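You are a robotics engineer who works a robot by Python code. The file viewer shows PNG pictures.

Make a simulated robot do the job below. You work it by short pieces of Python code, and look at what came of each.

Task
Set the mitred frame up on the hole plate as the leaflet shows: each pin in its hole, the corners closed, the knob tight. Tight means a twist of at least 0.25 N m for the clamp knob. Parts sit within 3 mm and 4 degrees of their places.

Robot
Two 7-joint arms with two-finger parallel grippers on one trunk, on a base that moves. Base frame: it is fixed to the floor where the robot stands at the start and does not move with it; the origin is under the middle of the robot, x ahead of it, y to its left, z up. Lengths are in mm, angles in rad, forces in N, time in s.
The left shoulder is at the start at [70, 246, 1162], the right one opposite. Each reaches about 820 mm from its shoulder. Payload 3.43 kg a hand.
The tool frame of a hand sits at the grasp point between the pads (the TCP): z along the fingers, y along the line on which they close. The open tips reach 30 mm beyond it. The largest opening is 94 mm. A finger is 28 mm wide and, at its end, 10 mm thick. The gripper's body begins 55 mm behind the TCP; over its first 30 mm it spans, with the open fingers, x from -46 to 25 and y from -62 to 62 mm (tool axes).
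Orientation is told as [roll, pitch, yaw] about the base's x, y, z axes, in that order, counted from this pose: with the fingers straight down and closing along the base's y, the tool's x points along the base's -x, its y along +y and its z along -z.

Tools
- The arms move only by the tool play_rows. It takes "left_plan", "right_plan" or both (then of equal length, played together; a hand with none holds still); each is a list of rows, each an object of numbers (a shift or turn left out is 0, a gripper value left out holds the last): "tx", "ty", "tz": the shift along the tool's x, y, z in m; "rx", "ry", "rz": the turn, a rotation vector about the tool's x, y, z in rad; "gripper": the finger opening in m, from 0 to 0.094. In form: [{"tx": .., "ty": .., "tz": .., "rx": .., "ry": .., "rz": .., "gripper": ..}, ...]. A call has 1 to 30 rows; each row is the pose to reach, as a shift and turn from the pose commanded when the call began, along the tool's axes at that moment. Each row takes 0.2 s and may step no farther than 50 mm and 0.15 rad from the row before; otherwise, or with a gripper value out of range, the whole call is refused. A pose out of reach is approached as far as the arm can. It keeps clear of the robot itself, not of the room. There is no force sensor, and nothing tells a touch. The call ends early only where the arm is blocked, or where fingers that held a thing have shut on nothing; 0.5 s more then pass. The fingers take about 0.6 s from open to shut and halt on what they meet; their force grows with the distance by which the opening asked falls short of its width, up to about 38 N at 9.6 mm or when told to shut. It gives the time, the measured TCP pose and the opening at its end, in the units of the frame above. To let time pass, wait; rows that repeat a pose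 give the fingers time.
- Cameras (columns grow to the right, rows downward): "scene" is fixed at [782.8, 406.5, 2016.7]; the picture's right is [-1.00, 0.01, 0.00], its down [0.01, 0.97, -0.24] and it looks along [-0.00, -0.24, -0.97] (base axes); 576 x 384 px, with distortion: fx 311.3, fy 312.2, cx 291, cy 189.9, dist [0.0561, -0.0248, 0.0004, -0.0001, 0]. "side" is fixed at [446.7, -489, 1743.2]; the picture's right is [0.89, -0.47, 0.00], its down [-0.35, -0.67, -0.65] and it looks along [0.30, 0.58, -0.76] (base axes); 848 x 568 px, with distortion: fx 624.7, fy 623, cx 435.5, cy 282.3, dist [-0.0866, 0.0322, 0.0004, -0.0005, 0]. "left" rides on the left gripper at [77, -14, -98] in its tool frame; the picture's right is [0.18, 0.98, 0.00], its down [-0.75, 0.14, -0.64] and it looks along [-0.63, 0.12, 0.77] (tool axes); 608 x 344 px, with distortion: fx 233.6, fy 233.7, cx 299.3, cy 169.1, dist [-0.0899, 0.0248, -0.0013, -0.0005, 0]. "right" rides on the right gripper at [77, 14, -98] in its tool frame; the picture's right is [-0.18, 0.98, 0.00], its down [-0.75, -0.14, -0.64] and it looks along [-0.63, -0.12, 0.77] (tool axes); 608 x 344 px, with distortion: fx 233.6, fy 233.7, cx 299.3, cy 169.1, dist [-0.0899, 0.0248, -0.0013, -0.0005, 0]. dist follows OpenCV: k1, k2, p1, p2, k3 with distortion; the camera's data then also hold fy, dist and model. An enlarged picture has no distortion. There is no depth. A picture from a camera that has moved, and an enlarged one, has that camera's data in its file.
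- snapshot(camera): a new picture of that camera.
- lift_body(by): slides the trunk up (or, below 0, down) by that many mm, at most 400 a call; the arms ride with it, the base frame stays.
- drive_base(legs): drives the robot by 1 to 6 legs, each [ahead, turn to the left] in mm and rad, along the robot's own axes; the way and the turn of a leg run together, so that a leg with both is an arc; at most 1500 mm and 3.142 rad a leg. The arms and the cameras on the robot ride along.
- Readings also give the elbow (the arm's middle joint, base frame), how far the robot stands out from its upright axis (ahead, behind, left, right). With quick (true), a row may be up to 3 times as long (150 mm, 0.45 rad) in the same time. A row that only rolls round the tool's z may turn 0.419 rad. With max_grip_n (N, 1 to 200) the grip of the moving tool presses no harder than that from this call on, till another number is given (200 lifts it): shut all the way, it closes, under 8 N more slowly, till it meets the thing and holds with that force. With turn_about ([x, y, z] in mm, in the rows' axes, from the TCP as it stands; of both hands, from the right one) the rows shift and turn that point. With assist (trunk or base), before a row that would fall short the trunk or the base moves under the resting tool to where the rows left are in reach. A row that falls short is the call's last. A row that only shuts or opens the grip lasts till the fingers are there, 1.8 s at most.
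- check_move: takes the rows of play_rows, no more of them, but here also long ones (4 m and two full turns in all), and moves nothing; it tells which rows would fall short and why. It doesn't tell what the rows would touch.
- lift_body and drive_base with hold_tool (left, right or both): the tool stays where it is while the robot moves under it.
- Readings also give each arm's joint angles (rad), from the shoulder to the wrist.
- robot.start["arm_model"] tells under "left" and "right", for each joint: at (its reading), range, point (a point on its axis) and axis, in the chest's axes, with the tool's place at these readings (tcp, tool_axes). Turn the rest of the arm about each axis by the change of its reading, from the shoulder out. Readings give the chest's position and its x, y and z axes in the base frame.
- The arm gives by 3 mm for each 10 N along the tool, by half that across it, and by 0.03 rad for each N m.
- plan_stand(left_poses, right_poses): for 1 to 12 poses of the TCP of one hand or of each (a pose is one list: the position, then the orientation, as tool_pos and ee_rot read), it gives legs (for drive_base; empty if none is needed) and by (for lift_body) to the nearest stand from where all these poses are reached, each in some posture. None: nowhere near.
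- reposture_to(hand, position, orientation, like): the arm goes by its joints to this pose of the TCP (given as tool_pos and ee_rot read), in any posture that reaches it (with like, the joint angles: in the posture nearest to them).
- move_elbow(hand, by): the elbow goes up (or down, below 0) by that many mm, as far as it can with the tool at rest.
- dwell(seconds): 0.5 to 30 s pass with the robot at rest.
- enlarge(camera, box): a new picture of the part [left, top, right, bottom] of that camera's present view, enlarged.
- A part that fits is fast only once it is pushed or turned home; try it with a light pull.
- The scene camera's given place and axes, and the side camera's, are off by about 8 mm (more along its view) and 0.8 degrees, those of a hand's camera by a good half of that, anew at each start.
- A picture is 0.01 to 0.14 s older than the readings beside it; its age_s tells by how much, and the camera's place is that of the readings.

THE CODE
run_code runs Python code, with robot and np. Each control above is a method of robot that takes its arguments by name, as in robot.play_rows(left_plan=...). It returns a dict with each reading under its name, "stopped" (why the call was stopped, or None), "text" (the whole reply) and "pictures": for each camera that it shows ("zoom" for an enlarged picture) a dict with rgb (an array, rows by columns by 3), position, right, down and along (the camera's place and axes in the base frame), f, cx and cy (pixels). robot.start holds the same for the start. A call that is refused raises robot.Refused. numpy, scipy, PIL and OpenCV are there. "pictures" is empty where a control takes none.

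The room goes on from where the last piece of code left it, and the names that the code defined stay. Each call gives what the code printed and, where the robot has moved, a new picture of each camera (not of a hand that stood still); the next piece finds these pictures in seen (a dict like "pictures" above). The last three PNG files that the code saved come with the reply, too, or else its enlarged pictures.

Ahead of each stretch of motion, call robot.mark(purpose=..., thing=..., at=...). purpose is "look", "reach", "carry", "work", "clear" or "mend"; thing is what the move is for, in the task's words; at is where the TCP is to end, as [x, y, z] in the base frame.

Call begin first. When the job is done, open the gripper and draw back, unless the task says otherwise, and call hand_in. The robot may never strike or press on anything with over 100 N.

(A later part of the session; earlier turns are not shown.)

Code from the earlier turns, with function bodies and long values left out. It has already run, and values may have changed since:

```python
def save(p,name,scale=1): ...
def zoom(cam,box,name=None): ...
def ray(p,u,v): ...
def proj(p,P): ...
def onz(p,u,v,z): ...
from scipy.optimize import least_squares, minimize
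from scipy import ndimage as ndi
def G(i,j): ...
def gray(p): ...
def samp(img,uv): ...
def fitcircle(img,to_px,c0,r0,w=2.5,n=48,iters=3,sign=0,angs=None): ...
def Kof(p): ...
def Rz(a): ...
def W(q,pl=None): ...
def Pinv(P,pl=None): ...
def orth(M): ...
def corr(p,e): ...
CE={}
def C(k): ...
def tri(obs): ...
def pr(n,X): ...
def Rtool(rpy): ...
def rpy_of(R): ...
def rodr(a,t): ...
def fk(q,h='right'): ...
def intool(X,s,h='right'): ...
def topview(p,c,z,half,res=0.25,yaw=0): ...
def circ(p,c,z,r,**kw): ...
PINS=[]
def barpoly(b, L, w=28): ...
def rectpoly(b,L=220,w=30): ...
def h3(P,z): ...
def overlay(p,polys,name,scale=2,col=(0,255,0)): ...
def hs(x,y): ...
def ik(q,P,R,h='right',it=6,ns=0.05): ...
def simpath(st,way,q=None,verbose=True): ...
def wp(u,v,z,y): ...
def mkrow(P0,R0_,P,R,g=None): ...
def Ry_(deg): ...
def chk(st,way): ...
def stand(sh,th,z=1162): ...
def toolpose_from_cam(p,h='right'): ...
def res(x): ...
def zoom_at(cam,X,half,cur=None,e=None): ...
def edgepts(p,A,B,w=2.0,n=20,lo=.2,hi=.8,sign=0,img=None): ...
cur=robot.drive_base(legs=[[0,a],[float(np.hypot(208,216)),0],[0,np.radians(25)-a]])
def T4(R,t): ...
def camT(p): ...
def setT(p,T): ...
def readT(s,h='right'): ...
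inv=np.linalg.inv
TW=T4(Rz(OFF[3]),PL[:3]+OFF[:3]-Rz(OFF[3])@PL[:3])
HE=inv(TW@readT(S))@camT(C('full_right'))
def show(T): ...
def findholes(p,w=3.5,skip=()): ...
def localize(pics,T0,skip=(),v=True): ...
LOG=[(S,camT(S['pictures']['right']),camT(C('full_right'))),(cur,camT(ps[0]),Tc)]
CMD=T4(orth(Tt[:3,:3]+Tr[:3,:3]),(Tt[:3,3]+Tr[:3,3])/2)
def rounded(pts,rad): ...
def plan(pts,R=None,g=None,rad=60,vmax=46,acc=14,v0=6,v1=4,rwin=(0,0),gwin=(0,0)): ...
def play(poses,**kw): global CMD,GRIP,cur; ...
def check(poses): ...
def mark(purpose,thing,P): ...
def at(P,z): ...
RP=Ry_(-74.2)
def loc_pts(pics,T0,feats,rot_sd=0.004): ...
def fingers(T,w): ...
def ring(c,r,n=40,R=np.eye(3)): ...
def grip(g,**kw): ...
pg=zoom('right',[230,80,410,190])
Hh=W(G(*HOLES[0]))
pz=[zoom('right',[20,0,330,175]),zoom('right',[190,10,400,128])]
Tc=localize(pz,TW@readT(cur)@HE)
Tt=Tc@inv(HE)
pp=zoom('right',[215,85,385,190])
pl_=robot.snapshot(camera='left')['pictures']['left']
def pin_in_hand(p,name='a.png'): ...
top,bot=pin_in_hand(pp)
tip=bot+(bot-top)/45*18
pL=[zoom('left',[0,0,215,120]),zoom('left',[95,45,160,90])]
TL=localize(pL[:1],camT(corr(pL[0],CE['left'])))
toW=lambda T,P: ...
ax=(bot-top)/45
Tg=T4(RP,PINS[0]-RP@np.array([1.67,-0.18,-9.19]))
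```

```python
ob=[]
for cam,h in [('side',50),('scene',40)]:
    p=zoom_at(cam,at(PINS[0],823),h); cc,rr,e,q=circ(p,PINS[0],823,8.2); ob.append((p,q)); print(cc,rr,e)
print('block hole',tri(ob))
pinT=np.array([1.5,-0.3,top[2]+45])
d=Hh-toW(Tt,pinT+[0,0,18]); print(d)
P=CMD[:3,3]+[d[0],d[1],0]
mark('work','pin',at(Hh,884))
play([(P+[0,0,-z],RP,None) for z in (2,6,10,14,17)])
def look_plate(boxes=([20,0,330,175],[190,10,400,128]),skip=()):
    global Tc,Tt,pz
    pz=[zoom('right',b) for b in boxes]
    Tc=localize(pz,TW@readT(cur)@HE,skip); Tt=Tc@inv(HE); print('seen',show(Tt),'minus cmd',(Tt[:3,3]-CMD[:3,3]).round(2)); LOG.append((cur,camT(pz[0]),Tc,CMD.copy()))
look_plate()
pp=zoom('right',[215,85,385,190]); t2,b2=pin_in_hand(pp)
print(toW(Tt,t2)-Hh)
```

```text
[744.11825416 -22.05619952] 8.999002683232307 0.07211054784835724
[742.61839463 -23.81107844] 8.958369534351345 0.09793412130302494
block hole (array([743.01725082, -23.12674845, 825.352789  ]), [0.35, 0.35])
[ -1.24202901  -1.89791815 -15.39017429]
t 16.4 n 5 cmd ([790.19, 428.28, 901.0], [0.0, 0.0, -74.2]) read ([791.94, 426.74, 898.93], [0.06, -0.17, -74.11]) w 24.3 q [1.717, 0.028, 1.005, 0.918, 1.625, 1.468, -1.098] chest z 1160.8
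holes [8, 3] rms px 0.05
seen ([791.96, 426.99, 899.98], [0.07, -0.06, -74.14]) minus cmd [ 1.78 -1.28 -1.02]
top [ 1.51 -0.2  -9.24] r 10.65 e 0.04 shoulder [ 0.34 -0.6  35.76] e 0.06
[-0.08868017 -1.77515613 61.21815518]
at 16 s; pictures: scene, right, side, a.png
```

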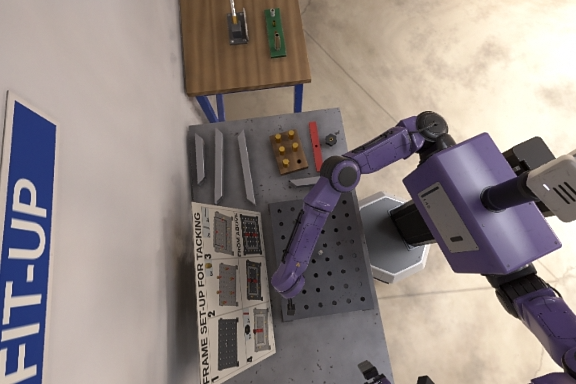

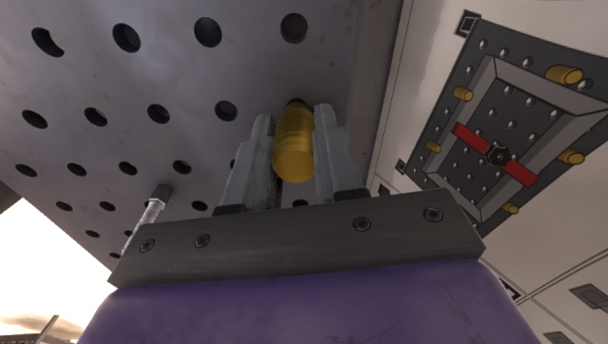

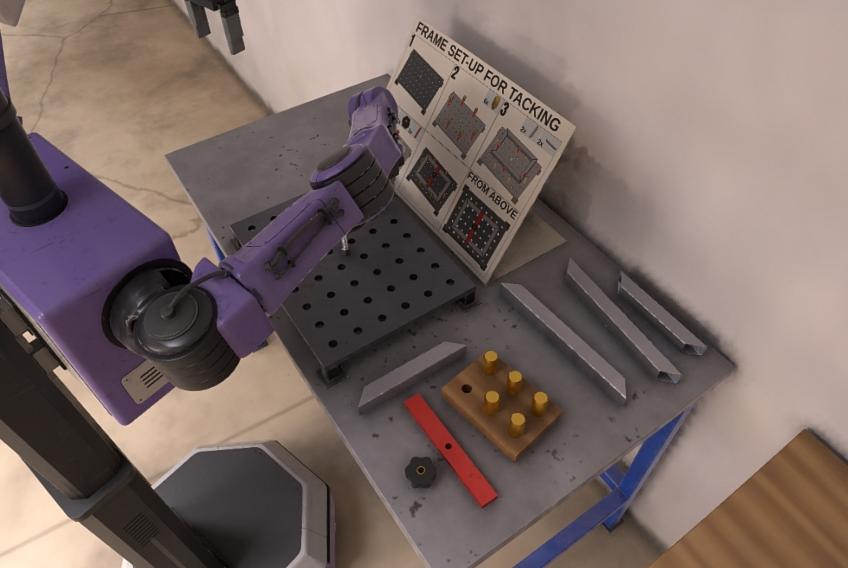

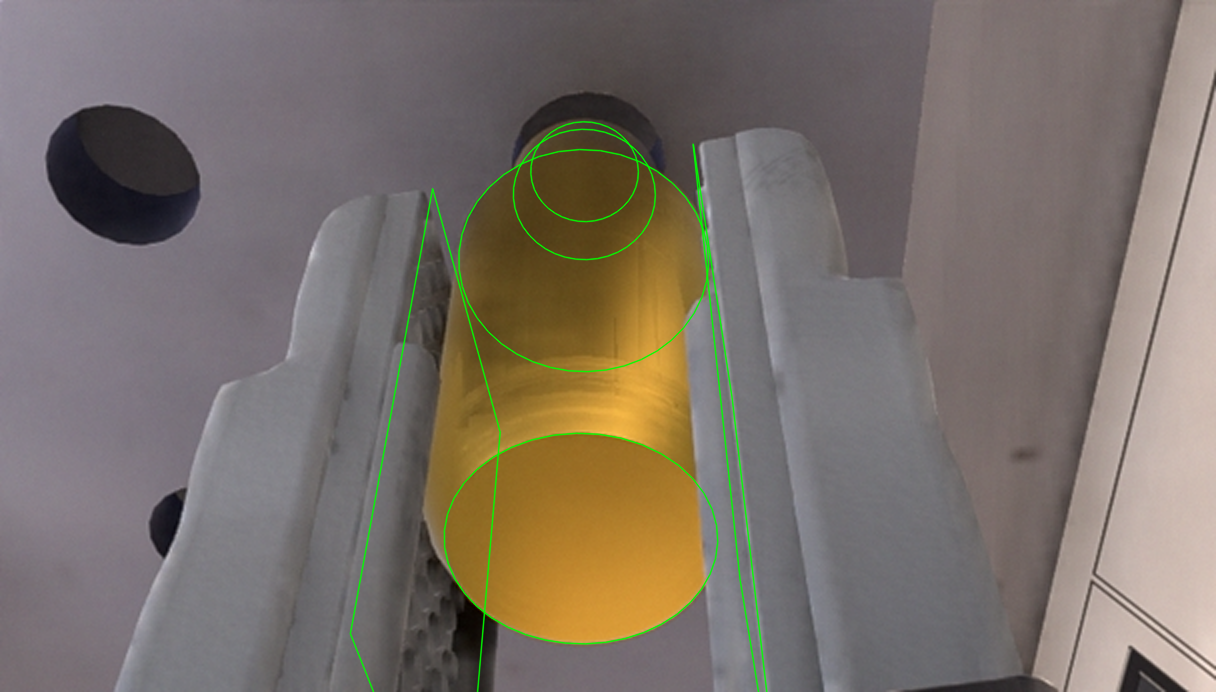

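```python
CMD[:3,3]+=[1.6,-1.35,-1.1]   # settled offset between the commanded and the seen pose
P=CMD[:3,3]+[0.1,1.4,0]
play([(P+[0,0,-z],RP,None) for z in (1.5,5,10,15,18.5,20)])
look_plate()
pp=zoom('right',[215,85,385,190]); t2,b2=pin_in_hand(pp)
print(toW(Tt,t2)-Hh)
```

```text
t 17.8 n 6 cmd ([791.89, 428.33, 879.9], [0.0, 0.0, -74.2]) read ([792.44, 428.34, 881.23], [0.17, -0.17, -74.11]) w 24.3 q [1.672, 0.007, 1.0, 0.876, 1.618, 1.443, -1.1] chest z 1160.8
holes [6, 1] rms px 0.04
seen ([792.43, 429.13, 880.79], [0.11, -0.09, -74.13]) minus cmd [0.54 0.8  0.89]
top [ 1.56 -0.19 -9.31] r 10.65 e 0.03 shoulder [ 0.33 -0.61 35.69] e 0.09
[ 0.36584309  0.40376492 42.09374165]
at 18 s; pictures: scene, right, side, a.png
```

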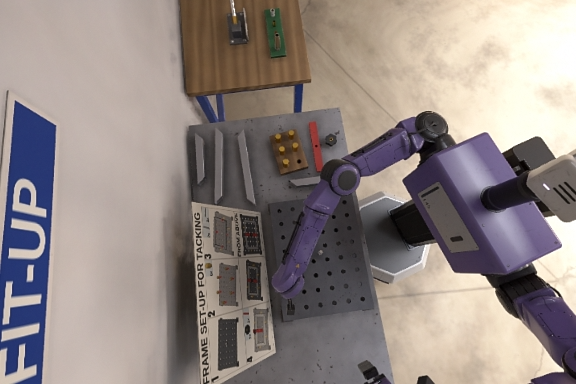

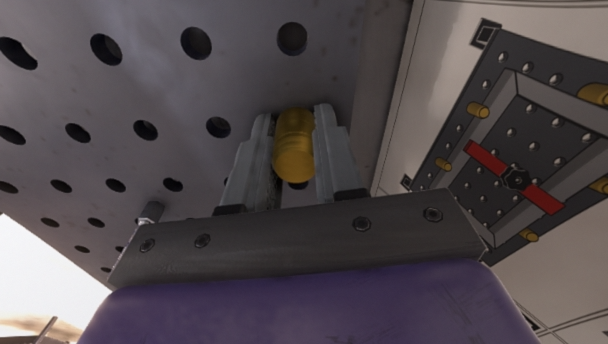

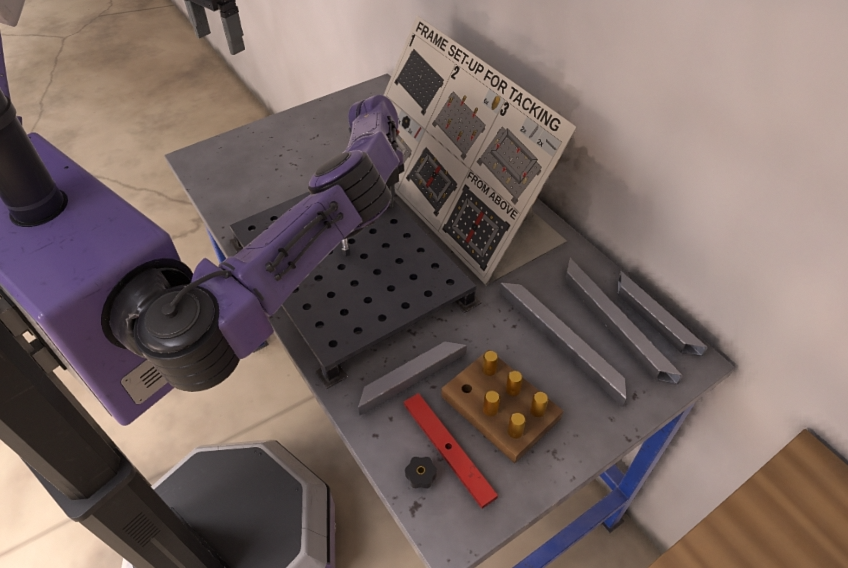

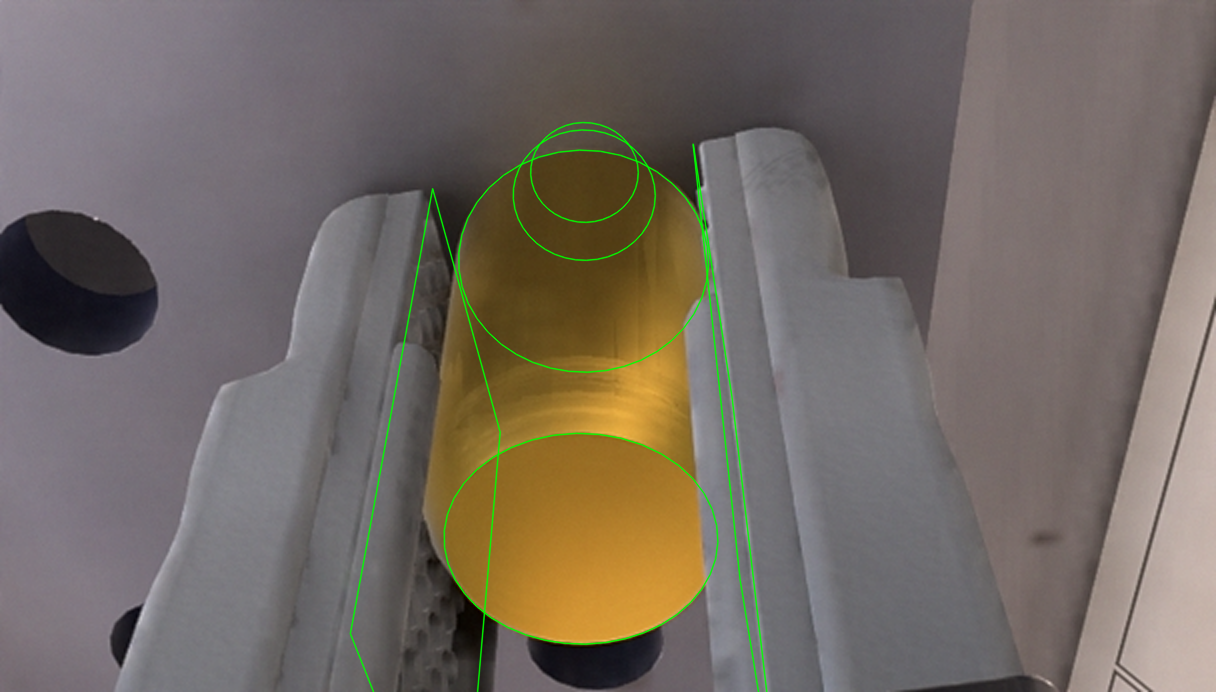

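```python
def pin_top(p):
    q=setT(p,HE); cam=HE[:3,3]
    angs=np.radians(np.r_[np.linspace(-190,-110,20),np.linspace(-60,50,20),np.linspace(125,170,10)])
    c,r,e,_=circ(q,[0,0],-8,10.5,w=2.5,angs=angs); top=cam+(np.r_[c,-8]-cam)*10.5/r
    return top,e
def fetch_pin(k,hole,zt=985):
    global Hh,top,bot
    P0=CMD[:3,3].copy(); Hh=W(G(*hole))
    mark('clear','pin',at(P0,940)); grip(38)
    ps=plan([at(P0,zt-10),at(PINS[k],zt-10),at(PINS[k],860)],RP,rad=[(50,110),(110,65)],acc=11)
    assert check(ps)
    mark('reach','pin',at(PINS[k],860)); play(ps+[(ps[-1][0],RP,0)])
    assert 22<cur['right_gripper_width']<26.5
    top,e=pin_top(zoom('right',[215,85,385,190])); print('in hand',top.round(2),e)
    assert e<0.2 and abs(top[0])<4
    Pt=at(Hh,848+67.5)-RP@top
    ps=plan([at(PINS[k],zt),at(Pt,zt),Pt],RP,rad=[(85,110),(110,45)],acc=10,v0=4,v1=2)
    assert check(ps)
    mark('carry','pin',Pt-[0,0,25]); play(ps)
    look_plate(); top,bot=pin_in_hand(zoom('right',[215,85,385,190])); print('pin top from hole',(toW(Tt,top)-Hh).round(2))
fetch_pin(3,(3,7),zt=992)
```

```text
t 18.3 n 1 cmd ([791.89, 428.33, 879.9], [0.0, 0.0, -74.2]) read ([790.84, 428.64, 879.53], [0.17, -0.17, -74.11]) w 38.3 q [1.672, 0.007, 1.0, 0.88, 1.618, 1.44, -1.094] chest z 1160.8
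17 rows: every row is in reach
t 22.6 n 18 cmd ([796.01, -8.11, 860.0], [0.0, 0.0, -74.2]) read ([796.3, -6.57, 859.83], [0.17, -0.17, -74.11]) w 24.7 q [2.265, 1.312, 0.459, 1.847, 1.248, 1.312, -1.379] chest z 1160.8
in hand [  5.82   1.49 -17.08] 0.6807268074207876
Traceback (most recent call last):
  File "code29", line 22, in <module>
    fetch_pin(3,(3,7),zt=992)
    ~~~~~~~~~^^^^^^^^^^^^^^^^
  File "code29", line 16, in fetch_pin
    assert e<0.2 and abs(top[0])<4
           ^^^^^^^^^^^^^^^^^^^^^^^
AssertionError
at 23 s; pictures: scene, right, side, 099_zoom.png
```

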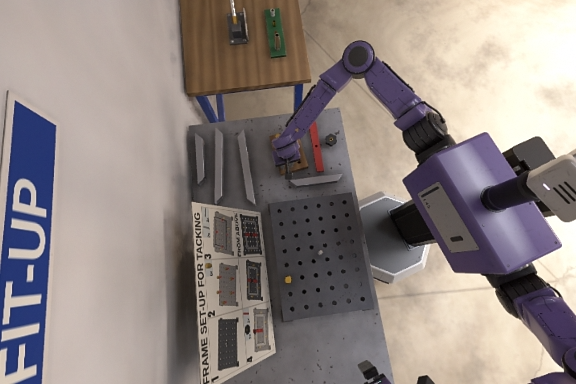

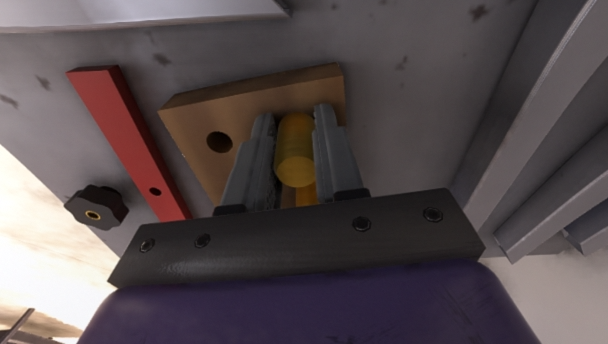

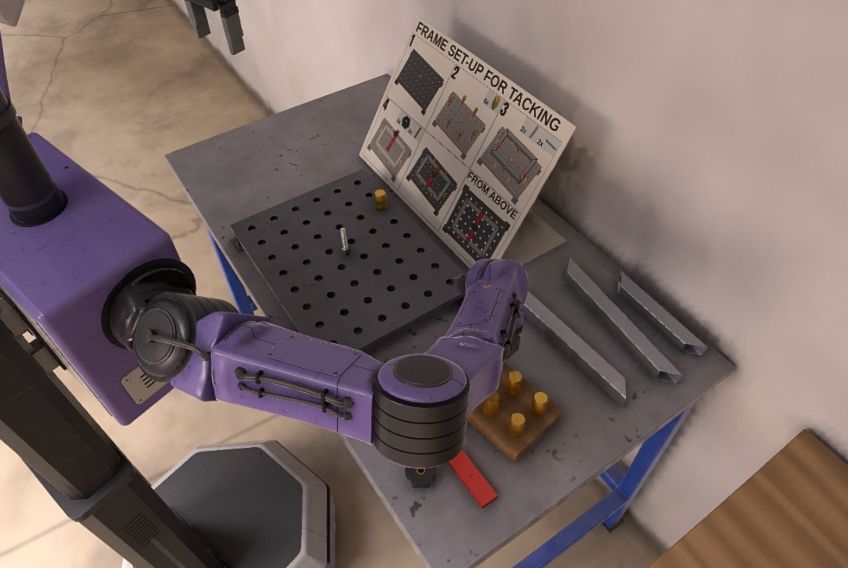

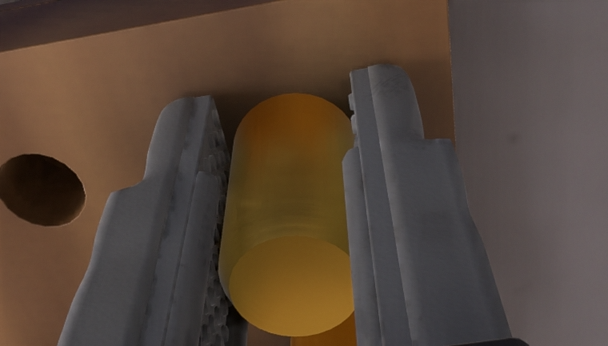

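```python
def pin_top(p):
    q=setT(p,HE); cam=HE[:3,3]
    angs=np.radians(np.r_[np.linspace(-190,-110,20),np.linspace(-60,50,20),np.linspace(125,170,10)]); best=[]
    for x0 in (-6,-4,-2,0,2,4):
        c,r,e,_=circ(q,[x0,0],-8,10.5,w=1.5,angs=angs); best.append((e+max(0,abs(r-10.5)-0.5),c,r))
    e,c,r=min(best,key=lambda b:b[0])
    return cam+(np.r_[c,-8]-cam)*10.5/r,e
def pin_in_hand(p,name='a.png'):
    q=setT(p,HE); top,e=pin_top(p)
    zb=top[2]+42.5; img=p['rgb'].astype(np.float32)
    th=np.radians(np.linspace(-70,50,40)); D=np.c_[np.cos(th),np.sin(th)]; s=np.linspace(-1.5,1.5,41); cb=top[:2].copy()
    for it in range(2):
        P=cb+D[:,None]*(12.5+s)[None,:,None]; I=samp(img,proj(q,h3(P.reshape(-1,2),zb)).reshape(40,41,2))
        g=np.linalg.norm(ndi.gaussian_filter1d(I,1.5,axis=1,order=1,mode='nearest'),axis=2); E=cb+D*(12.5+s[g.argmax(1)])[:,None]
        f=least_squares(lambda x:np.linalg.norm(E-x,axis=1)-12.5,cb,loss='cauchy',f_scale=.1); cb=f.x
    bot=np.r_[cb,zb]; print('top',top.round(2),'e',round(e,2),'shoulder',bot.round(2),'e',np.percentile(np.abs(f.fun),70).round(2))
    ax=(bot-top)/42.5
    if name: overlay(dict(q,rgb=np.clip(p['rgb']*1.5,0,255).astype(np.uint8)),[ring(top,10.5),ring(bot,12.5),ring(bot+ax*20,6)],name,1)
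    assert e<0.2
    return top,bot
PB=[215,90,385,195]
def carry_pin(k,zt):
    global top,bot
    top,bot=pin_in_hand(zoom('right',PB),None); assert abs(top[0])<5
    Pt=at(Hh,848+24.5)-RP@bot
    ps=plan([at(CMD[:3,3],zt),at(Pt,zt),Pt],RP,rad=[(85,110),(110,45)],acc=10,v0=4,v1=2)
    assert check(ps)
    mark('carry','pin',Pt-[0,0,25]); play(ps)
    look_plate(); top,bot=pin_in_hand(zoom('right',PB)); print('pin top, shoulder from hole',(toW(Tt,top)-Hh).round(2),(toW(Tt,bot)-Hh).round(2))
carry_pin(3,992)
```

```text
top [-2.67 -0.2  -8.44] e 0.05 shoulder [-2.7  -0.34 34.06] e 0.0
20 rows: every row is in reach
t 27.2 n 20 cmd ([679.58, 519.93, 906.56], [0.0, 0.0, -74.2]) read ([676.38, 521.11, 905.23], [0.17, -0.17, -74.23]) w 24.7 q [1.714, -0.244, 1.056, 0.869, 1.613, 1.499, -0.874] chest z 1160.8
holes [3, 1] rms px 0.04
seen ([677.07, 521.62, 905.96], [0.09, -0.16, -74.15]) minus cmd [-2.51  1.68 -0.6 ]
top [-2.78 -0.2  -8.46] e 0.06 shoulder [-2.82 -0.32 34.04] e 0.08
pin top, shoulder from hole [-2.37  1.67 66.42] [-2.38  1.5  23.92]
at 27 s; pictures: scene, right, side, a.png
```

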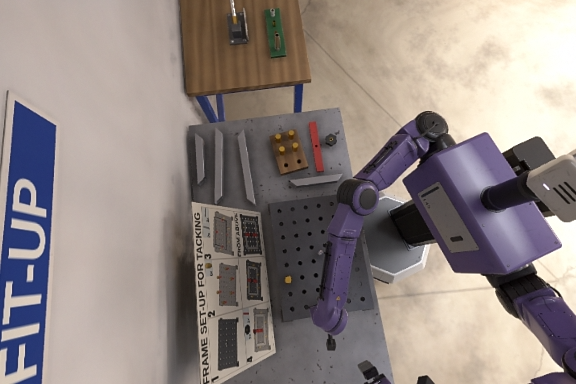

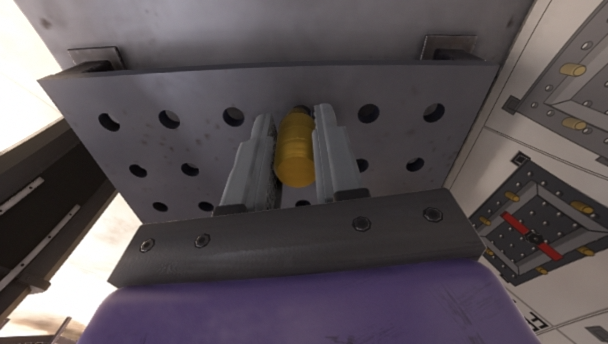

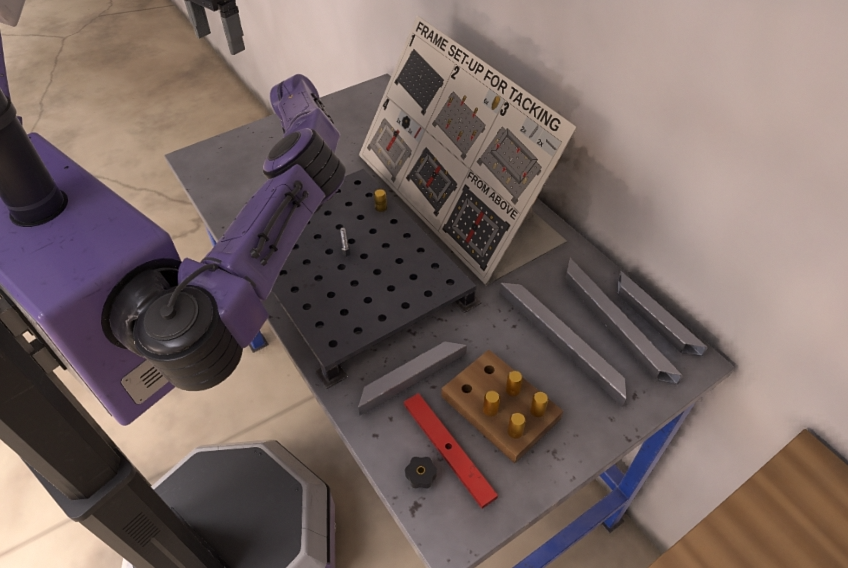

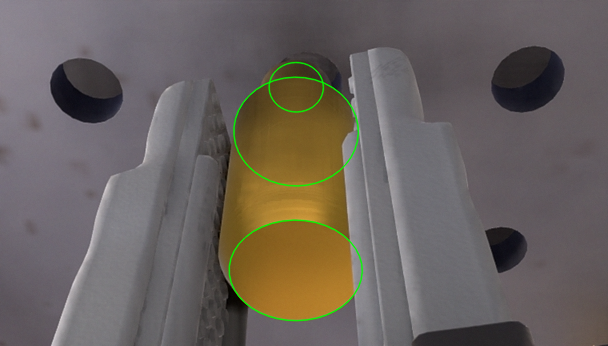

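```python
LB=([20,0,330,175],[190,10,400,128],[60,90,280,214],[330,70,550,194])
def seat_pin():
    global top,bot
    tip=bot+(bot-top)/42.5*20; d=Hh-toW(Tt,tip); hsh=toW(Tt,bot)[2]-848
    P=CMD[:3,3]+[0.75*d[0],0.75*d[1],0]; dz=hsh-17
    mark('work','pin',P-[0,0,hsh])
    play([(P-[0,0,dz*f],RP,None) for f in (0.05,0.25,0.6,1)])
    look_plate(LB); top,bot=pin_in_hand(zoom('right',PB)); e=toW(Tt,bot)-Hh; print('shoulder from hole',e.round(2))
    assert np.hypot(e[0],e[1])<1.6 and e[2]<18.7
    P=CMD[:3,3]-[0.5*e[0],0.5*e[1],0]; dz=e[2]+1.6
    play([(P-[0,0,dz*f],RP,None) for f in (0.15,0.4,0.7,0.9,1)])
    look_plate(LB); top,bot=pin_in_hand(zoom('right',PB)); e=toW(Tt,top)-Hh; print('top from hole',e.round(2))
    assert e[2]<42.8
seat_pin()
```

```text
t 28.6 n 4 cmd ([681.36, 518.87, 899.64], [0.0, 0.0, -74.2]) read ([680.18, 519.2, 899.03], [0.06, -0.17, -74.23]) w 24.7 q [1.702, -0.239, 1.051, 0.864, 1.609, 1.491, -0.88] chest z 1160.8
holes [3, 1, 7, 3] rms px 0.07
seen ([680.45, 519.48, 900.05], [0.13, -0.13, -74.16]) minus cmd [-0.91  0.61  0.41]
top [-2.8  -0.2  -8.43] e 0.05 shoulder [-2.83 -0.33 34.07] e 0.05
shoulder from hole [ 1.02 -0.62 17.99]
t 29.9 n 5 cmd ([680.86, 519.18, 880.05], [0.0, 0.0, -74.2]) read ([680.68, 519.7, 882.33], [-0.17, -0.29, -74.05]) w 24.7 q [1.658, -0.255, 1.04, 0.829, 1.602, 1.471, -0.883] chest z 1160.8
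holes [3, 0, 5, 3] rms px 0.05
seen ([679.96, 520.26, 882.35], [-0.04, -0.09, -74.14]) minus cmd [-0.9   1.08  2.3 ]
top [-2.71 -0.19 -8.55] e 0.06 shoulder [-2.79 -0.31 33.95] e 0.07
top from hole [ 0.53  0.38 42.91]
Traceback (most recent call last):
  File "code31", line 15, in <module>
    seat_pin()
    ~~~~~~~~^^
  File "code31", line 14, in seat_pin
    assert e[2]<42.8
           ^^^^^^^^^
AssertionError
at 30 s; pictures: scene, right, side, a.png
```

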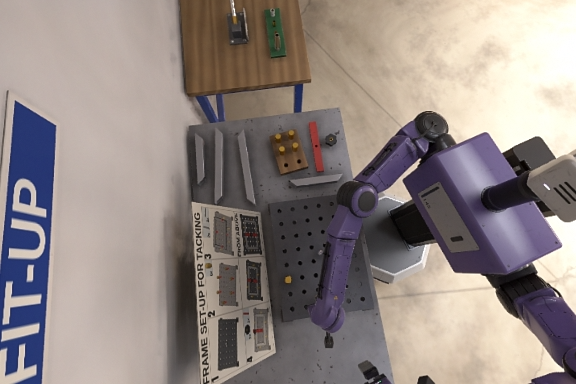

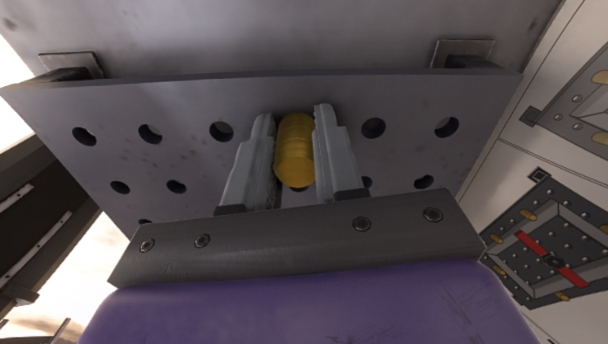

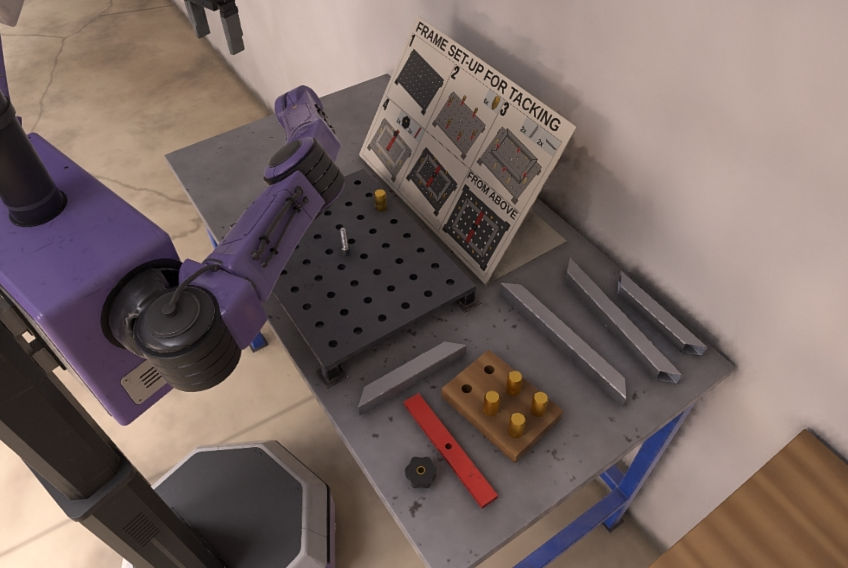

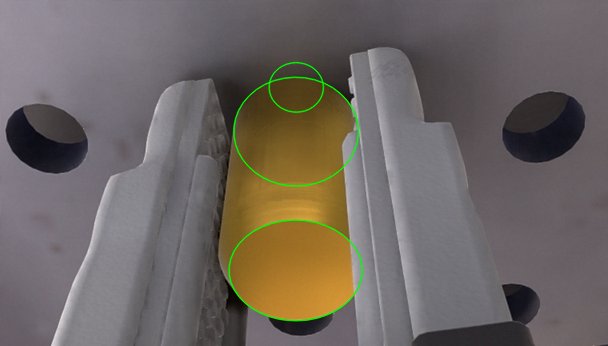

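```python
pl1=setT(zoom('left',[125,15,200,65]),TL); pl2=setT(zoom('left',[85,50,160,100]),TL)
H0=W(G(5,5))
ims=[overlay(dict(p,rgb=np.clip(p['rgb']*1.6,0,255).astype(np.uint8)),[ring(h,12.5),ring(h+[0,0,42],10.5)],None,2) for p,h in [(pl1,Hh),(pl2,H0)]]
save(np.vstack(ims),'a.png')
ob=[]
for p in [pl2,zoom_at('side',H0,60),zoom_at('scene',H0,45)]:
    cc,rr,e,q=circ(p,H0,890,10.5); ob.append((p,q)); print(cc-H0[:2],rr,e)
X,e=tri(ob); print(X-H0,e)
save(np.clip(pl1['rgb']*1.6,0,255).astype(np.uint8),'b.png',2)
```

```text
[0.25710597 2.15600493] 10.231473683236562 1.1022597840368422
[0.14021879 0.11980574] 10.521475439573361 0.07995881551914366
[-0.05824523  0.5821222 ] 10.536777211368891 0.08105892957884571
[ 0.44902243  1.1472528  41.06613107] [0.71, 0.08, 0.73]
at 30 s; pictures: a.png, b.png
```

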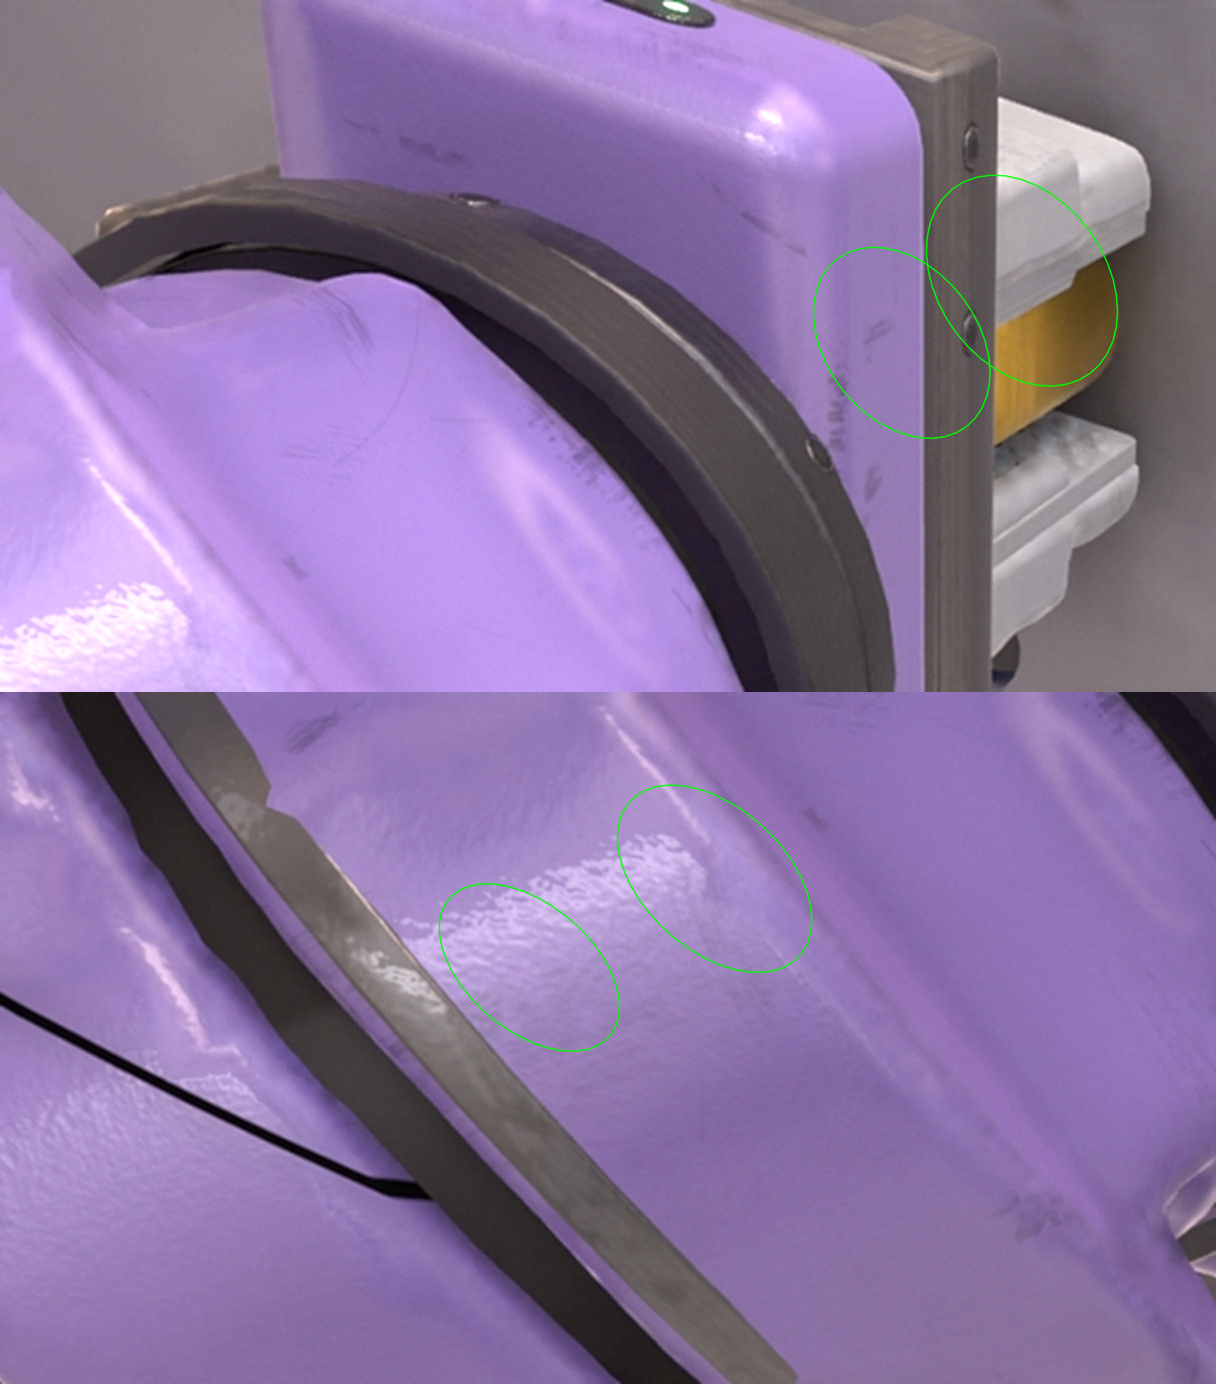

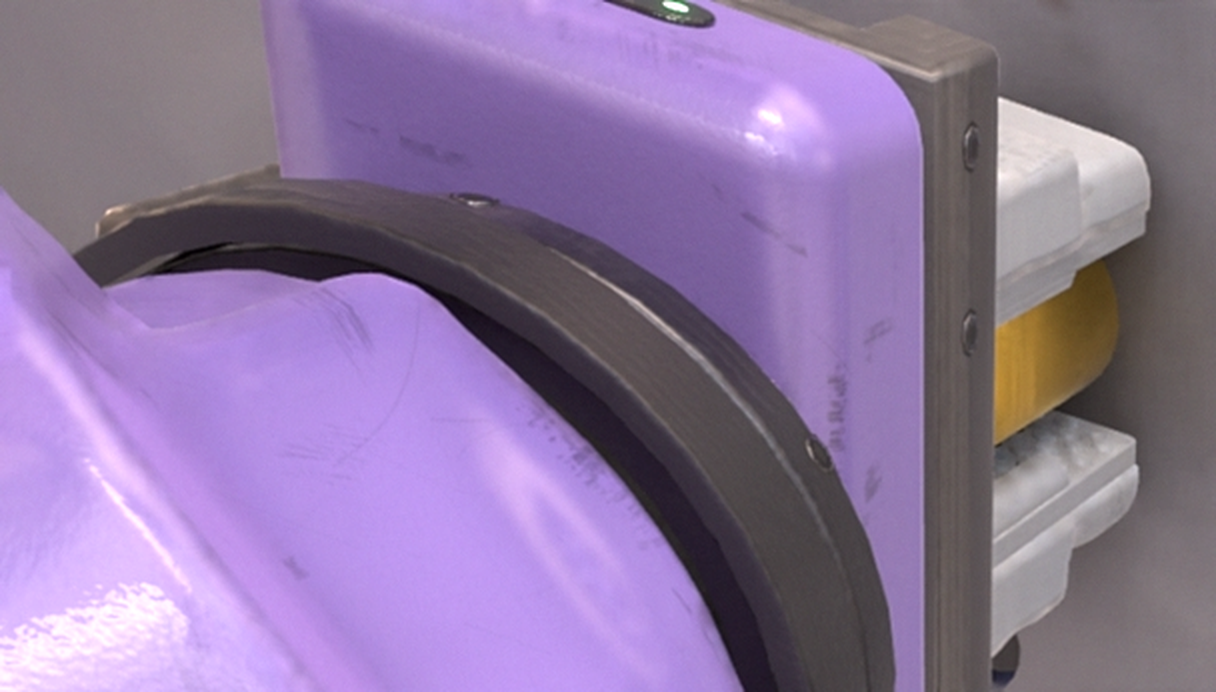

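```python
def fetch_pin(k,hole,zt=985,zb=975):
    global Hh
    P0=CMD[:3,3].copy(); Hh=W(G(*hole))
    mark('clear','pin',at(P0,940)); grip(38)
    ps=plan([at(P0,zb),at(PINS[k],zb),at(PINS[k],860)],RP,rad=[(50,110),(110,60)],acc=11,v1=1)
    assert check(ps)
    mark('reach','pin',at(PINS[k],860)); play(ps+[(ps[-1][0],RP,0)])
    assert 22<cur['right_gripper_width']<26.5
    carry_pin(k,zt)
def seat_pin():
    global top,bot
    tip=bot+(bot-top)/42.5*20; d=Hh-toW(Tt,tip); hsh=toW(Tt,bot)[2]-848
    P=CMD[:3,3]+[0.6*d[0],0.6*d[1],0]; dz=hsh-16
    mark('work','pin',P-[0,0,hsh])
    play([(P-[0,0,dz*f],RP,None) for f in (0.05,0.25,0.6,1)])
    look_plate(LB); top,bot=pin_in_hand(zoom('right',PB)); e=toW(Tt,bot)-Hh; print('shoulder from hole',e.round(2))
    assert np.hypot(e[0],e[1])<1.6 and e[2]<18.3
    P=CMD[:3,3]-[0.5*e[0],0.5*e[1],0]; dz=e[2]+2
    play([(P-[0,0,dz*f],RP,None) for f in (0.2,0.5,0.8,1)])
    look_plate(LB); top,bot=pin_in_hand(zoom('right',PB)); e=toW(Tt,top)-Hh; print('top from hole',e.round(2))
    assert e[2]<43.3
CMD[:3,3]+=[-0.7,1.0,0]
fetch_pin(1,(0,5),zt=992,zb=985); seat_pin()
```

```text
t 31.0 n 1 cmd ([680.16, 520.18, 880.05], [0.0, 0.0, -74.2]) read ([681.07, 519.0, 881.83], [-0.17, -0.29, -74.17]) w 38.3 q [1.658, -0.253, 1.04, 0.831, 1.6, 1.47, -0.881] chest z 1160.8
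21 rows: every row is in reach
t 36.0 n 22 cmd ([758.13, -75.99, 860.0], [0.0, 0.0, -74.2]) read ([758.49, -76.31, 859.83], [-0.06, -0.29, -74.17]) w 24.4 q [2.574, 1.908, 0.421, 1.957, 0.658, 1.845, -1.791] chest z 1162.2
top [-1.05 -0.2  -7.06] e 0.04 shoulder [-1.16 -0.32 35.44] e 0.07
19 rows: every row is in reach
t 40.3 n 19 cmd ([543.28, 400.91, 907.94], [0.0, 0.0, -74.2]) read ([542.7, 400.61, 908.33], [-0.17, -0.29, -74.05]) w 24.4 q [1.906, 0.112, 1.11, 1.845, 1.452, 1.29, -0.206] chest z 1162.2
holes [1, 3] rms px 0.09
seen ([543.12, 401.51, 908.07], [-0.0, -0.03, -74.13]) minus cmd [-0.16  0.6   0.13]
top [-1.22 -0.22 -7.08] e 0.04 shoulder [-1.31 -0.24 35.42] e 0.15
pin top, shoulder from hole [-5.000e-02  5.700e-01  6.715e+01] [-0.03  0.45 24.65]
t 41.4 n 4 cmd ([543.3, 400.67, 899.29], [0.0, 0.0, -74.2]) read ([544.2, 400.2, 899.03], [-0.17, -0.29, -74.17]) w 24.4 q [1.892, 0.108, 1.1, 1.84, 1.44, 1.276, -0.197] chest z 1162.2
holes [0, 3, 0, 6] rms px 0.06
seen ([543.77, 401.02, 900.21], [0.02, -0.08, -74.17]) minus cmd [0.47 0.35 0.92]
top [-1.2  -0.22 -7.1 ] e 0.04 shoulder [-1.32 -0.23 35.4 ] e 0.09
shoulder from hole [ 0.64 -0.05 16.81]
t 42.6 n 4 cmd ([542.97, 400.7, 880.47], [0.0, 0.0, -74.2]) read ([544.9, 399.1, 883.13], [-0.06, -0.17, -74.17]) w 24.4 q [1.859, 0.096, 1.075, 1.826, 1.415, 1.248, -0.178] chest z 1162.1
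holes [1, 1, 0, 5] rms px 0.06
seen ([543.66, 400.56, 883.0], [0.02, -0.03, -74.22]) minus cmd [ 0.68 -0.13  2.52]
top [-1.14 -0.18 -7.19] e 0.03 shoulder [-1.29 -0.27 35.31] e 0.06
top from hole [ 0.5  -0.29 42.19]
at 43 s; pictures: scene, right, side, a.png
```

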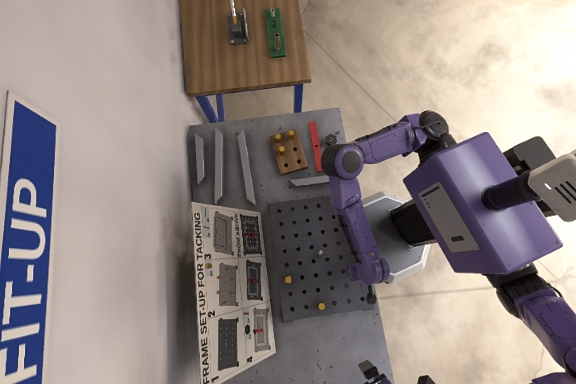

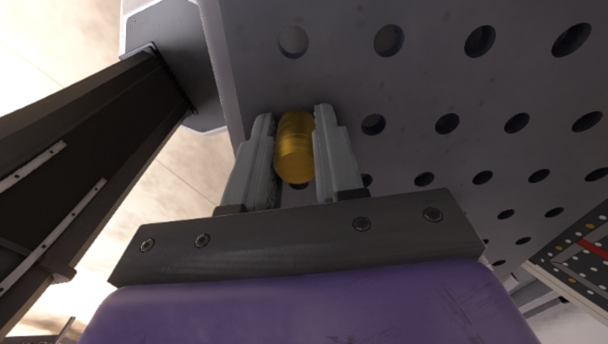

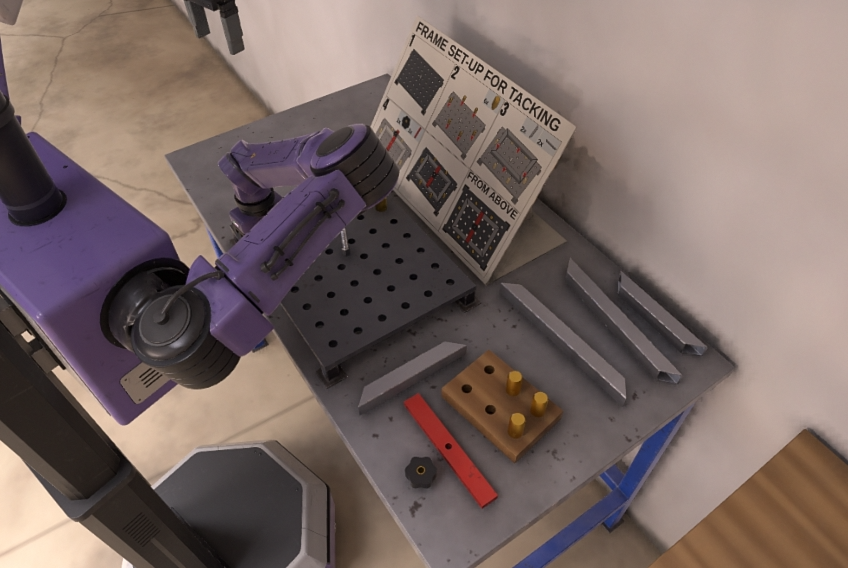

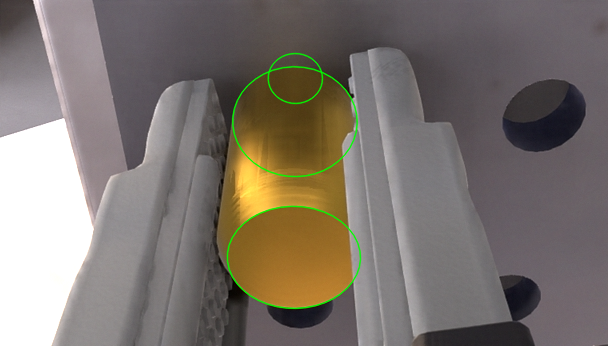

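```python
LB=([20,0,300,158],[270,0,560,164],[60,90,280,214],[330,70,550,194])
look_plate.__defaults__=(LB,())
seat2=seat_pin
def seat_pin():
    global top,bot
    tip=bot+(bot-top)/42.5*20; d=Hh-toW(Tt,tip); hsh=toW(Tt,bot)[2]-848
    if np.hypot(d[0],d[1])>1.3: return seat2()
    P=CMD[:3,3]+[0.5*d[0],0.5*d[1],0]; dz=hsh+2.3
    mark('work','pin',P-[0,0,hsh])
    play([(P-[0,0,dz*f],RP,None) for f in (0.07,0.2,0.38,0.62,0.85,1)])
    look_plate(LB); top,bot=pin_in_hand(zoom('right',PB)); e=toW(Tt,top)-Hh; print('top from hole',e.round(2))
    assert e[2]<43.3
fetch_pin(4,(5,2),zt=965,zb=970); seat_pin()
fetch_pin(2,(0,2),zt=965,zb=955); seat_pin()
```

```text
t 43.2 n 1 cmd ([542.97, 400.7, 880.47], [0.0, 0.0, -74.2]) read ([544.7, 399.2, 880.63], [-0.06, -0.29, -74.17]) w 38.3 q [1.855, 0.094, 1.072, 1.824, 1.414, 1.244, -0.175] chest z 1163.6
19 rows: every row is in reach
t 47.9 n 20 cmd ([811.04, -61.01, 860.0], [0.0, 0.0, -74.2]) read ([811.91, -62.99, 860.73], [-0.17, -0.17, -74.17]) w 24.2 q [2.375, 1.417, 0.38, 1.744, 1.223, 1.384, -1.585] chest z 1162.3
top [ 1.25 -0.2  -6.28] e 0.05 shoulder [ 1.15 -0.32 36.22] e 0.05
14 rows: every row is in reach
t 51.2 n 14 cmd ([810.33, 280.27, 908.72], [0.0, 0.0, -74.2]) read ([810.62, 278.51, 908.13], [-0.23, -0.17, -74.17]) w 24.2 q [1.908, 0.496, 0.899, 1.452, 1.585, 1.337, -1.051] chest z 1162.4
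holes [7, 1, 10, 0] rms px 0.07
seen ([810.22, 278.61, 909.06], [-0.11, -0.02, -74.19]) minus cmd [-0.12 -1.66  0.34]
top [ 1.18 -0.21 -6.36] e 0.03 shoulder [ 1.07 -0.26 36.14] e 0.08
pin top, shoulder from hole [-1.000e-02 -1.600e+00  6.742e+01] [-0.1  -1.76 24.92]
t 52.3 n 4 cmd ([810.42, 281.37, 899.81], [0.0, 0.0, -74.2]) read ([811.82, 279.61, 900.83], [-0.11, 0.0, -74.11]) w 24.2 q [1.887, 0.487, 0.899, 1.435, 1.587, 1.325, -1.051] chest z 1161.6
holes [7, 1, 9, 0] rms px 0.07
seen ([811.16, 280.26, 901.22], [-0.17, 0.08, -74.16]) minus cmd [ 0.74 -1.11  1.42]
top [ 1.14 -0.22 -6.31] e 0.04 shoulder [ 1.07 -0.26 36.19] e 0.07
shoulder from hole [ 0.79 -0.06 17.04]
t 53.6 n 4 cmd ([810.02, 281.4, 880.77], [0.0, 0.0, -74.2]) read ([812.12, 279.21, 882.53], [0.0, 0.0, -74.34]) w 24.2 q [1.85, 0.476, 0.897, 1.419, 1.576, 1.292, -1.031] chest z 1161.8
holes [5, 1, 5, 0] rms px 0.07
seen ([810.69, 280.25, 883.7], [0.03, 0.01, -74.3]) minus cmd [ 0.67 -1.15  2.93]
top [ 1.36 -0.19 -6.58] e 0.05 shoulder [ 1.13 -0.26 35.92] e 0.06
top from hole [ 0.42  0.22 42.28]
t 54.3 n 1 cmd ([810.02, 281.4, 880.77], [0.0, 0.0, -74.2]) read ([811.22, 279.91, 881.43], [0.0, 0.0, -74.34]) w 38.4 q [1.847, 0.478, 0.895, 1.422, 1.574, 1.286, -1.026] chest z 1161.4
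15 rows: every row is in reach
t 58.3 n 16 cmd ([773.07, -128.86, 860.0], [0.0, 0.0, -74.2]) read ([772.01, -130.03, 860.63], [-0.11, 0.06, -74.34]) w 24.5 q [2.552, 1.976, 0.525, 1.836, 0.611, 1.901, -1.998] chest z 1163.1
top [-0.86 -0.26 -6.7 ] e 0.04 shoulder [-0.98 -0.28 35.8 ] e 0.01
16 rows: every row is in reach
t 62.0 n 16 cmd ([561.58, 251.84, 908.3], [0.0, 0.0, -74.2]) read ([560.68, 251.08, 907.53], [0.0, -0.11, -74.34]) w 24.5 q [2.026, 0.6, 0.953, 2.327, 1.272, 1.264, -0.195] chest z 1163.0
holes [0, 7, 0, 6] rms px 0.04
seen ([560.45, 251.85, 908.22], [0.09, -0.1, -74.24]) minus cmd [-1.13  0.01 -0.08]
top [-0.8  -0.22 -7.01] e 0.03 shoulder [-1.03 -0.22 35.49] e 0.07
pin top, shoulder from hole [-1.14  0.2  67.24] [-0.99 -0.07 24.74]
t 63.6 n 6 cmd ([562.04, 251.94, 881.26], [0.0, 0.0, -74.2]) read ([561.28, 251.48, 881.93], [-0.0, -0.06, -74.23]) w 24.5 q [1.97, 0.578, 0.913, 2.3, 1.211, 1.216, -0.155] chest z 1162.9
holes [0, 6, 0, 5] rms px 0.04
seen ([561.55, 251.49, 883.0], [0.12, -0.0, -74.23]) minus cmd [-0.49 -0.46  1.73]
top [-0.76 -0.18 -7.1 ] e 0.04 shoulder [-1.   -0.25 35.4 ] e 0.08
top from hole [-0.   -0.13 42.09]
at 64 s; pictures: scene, right, side, a.png
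```

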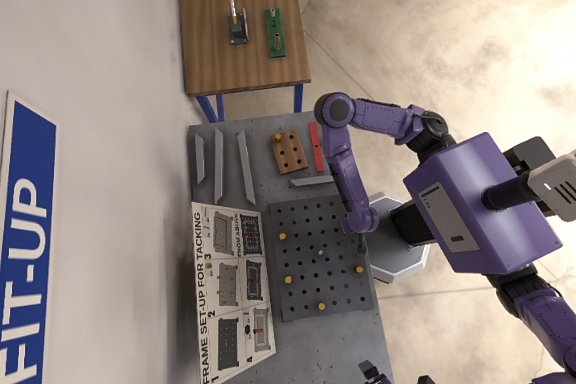

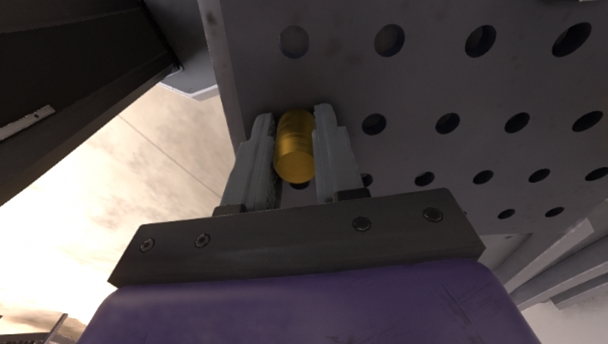

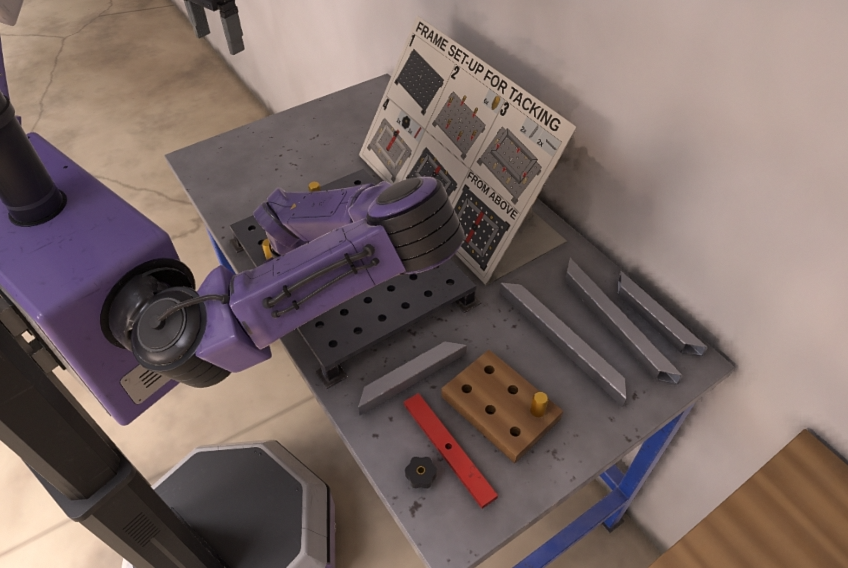

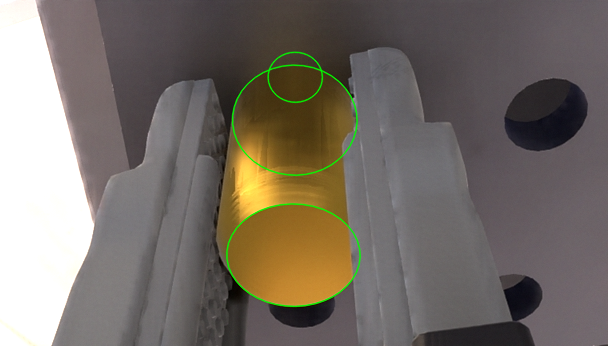

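```python
fetch_pin(5,(2,0),zt=960,zb=955); seat_pin()
```

```text
t 64.2 n 1 cmd ([562.04, 251.94, 881.26], [0.0, 0.0, -74.2]) read ([562.58, 251.08, 880.23], [0.0, -0.23, -74.4]) w 38.5 q [1.965, 0.576, 0.911, 2.299, 1.208, 1.215, -0.152] chest z 1162.3
16 rows: every row is in reach
t 68.3 n 17 cmd ([826.0, -113.91, 860.0], [0.0, 0.0, -74.2]) read ([828.44, -114.32, 861.73], [-0.06, -0.17, -74.17]) w 24.5 q [2.464, 1.489, 0.314, 1.623, 1.208, 1.428, -1.765] chest z 1162.8
top [-0.07 -0.27 -6.41] e 0.04 shoulder [-0.21 -0.27 36.09] e 0.07
13 rows: every row is in reach
t 71.4 n 13 cmd ([673.21, 164.03, 908.59], [0.0, 0.0, -74.2]) read ([675.75, 163.11, 908.63], [0.11, -0.11, -74.34]) w 24.5 q [2.175, 0.969, 0.714, 2.217, 1.276, 1.309, -0.716] chest z 1162.8
holes [4, 7, 2, 3] rms px 0.07
seen ([675.02, 164.05, 908.95], [0.17, -0.05, -74.28]) minus cmd [1.81 0.02 0.35]
top [-0.02 -0.22 -6.62] e 0.04 shoulder [-0.16 -0.24 35.88] e 0.08
pin top, shoulder from hole [ 1.78  0.21 67.57] [ 1.93  0.07 25.07]
t 72.5 n 4 cmd ([672.01, 164.03, 899.52], [0.0, 0.0, -74.2]) read ([674.05, 162.41, 899.93], [0.11, -0.17, -74.23]) w 24.5 q [2.154, 0.962, 0.709, 2.217, 1.262, 1.288, -0.696] chest z 1162.8
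holes [4, 6, 2, 3] rms px 0.07
seen ([673.23, 164.04, 900.66], [0.15, -0.08, -74.22]) minus cmd [1.22 0.01 1.13]
top [ 0.06 -0.2  -6.73] e 0.03 shoulder [-0.13 -0.24 35.77] e 0.07
shoulder from hole [ 0.13  0.07 16.88]
t 73.6 n 4 cmd ([671.95, 163.99, 880.64], [0.0, 0.0, -74.2]) read ([674.55, 163.31, 883.13], [0.23, -0.23, -74.34]) w 24.5 q [2.108, 0.948, 0.7, 2.201, 1.234, 1.246, -0.667] chest z 1162.2
holes [4, 6, 2, 3] rms px 0.07
seen ([673.41, 163.43, 883.48], [0.23, -0.03, -74.26]) minus cmd [ 1.46 -0.56  2.84]
top [ 0.06 -0.19 -6.73] e 0.04 shoulder [-0.14 -0.22 35.77] e 0.07
top from hole [ 0.17 -0.33 42.21]
at 74 s; pictures: scene, right, side, a.png
```

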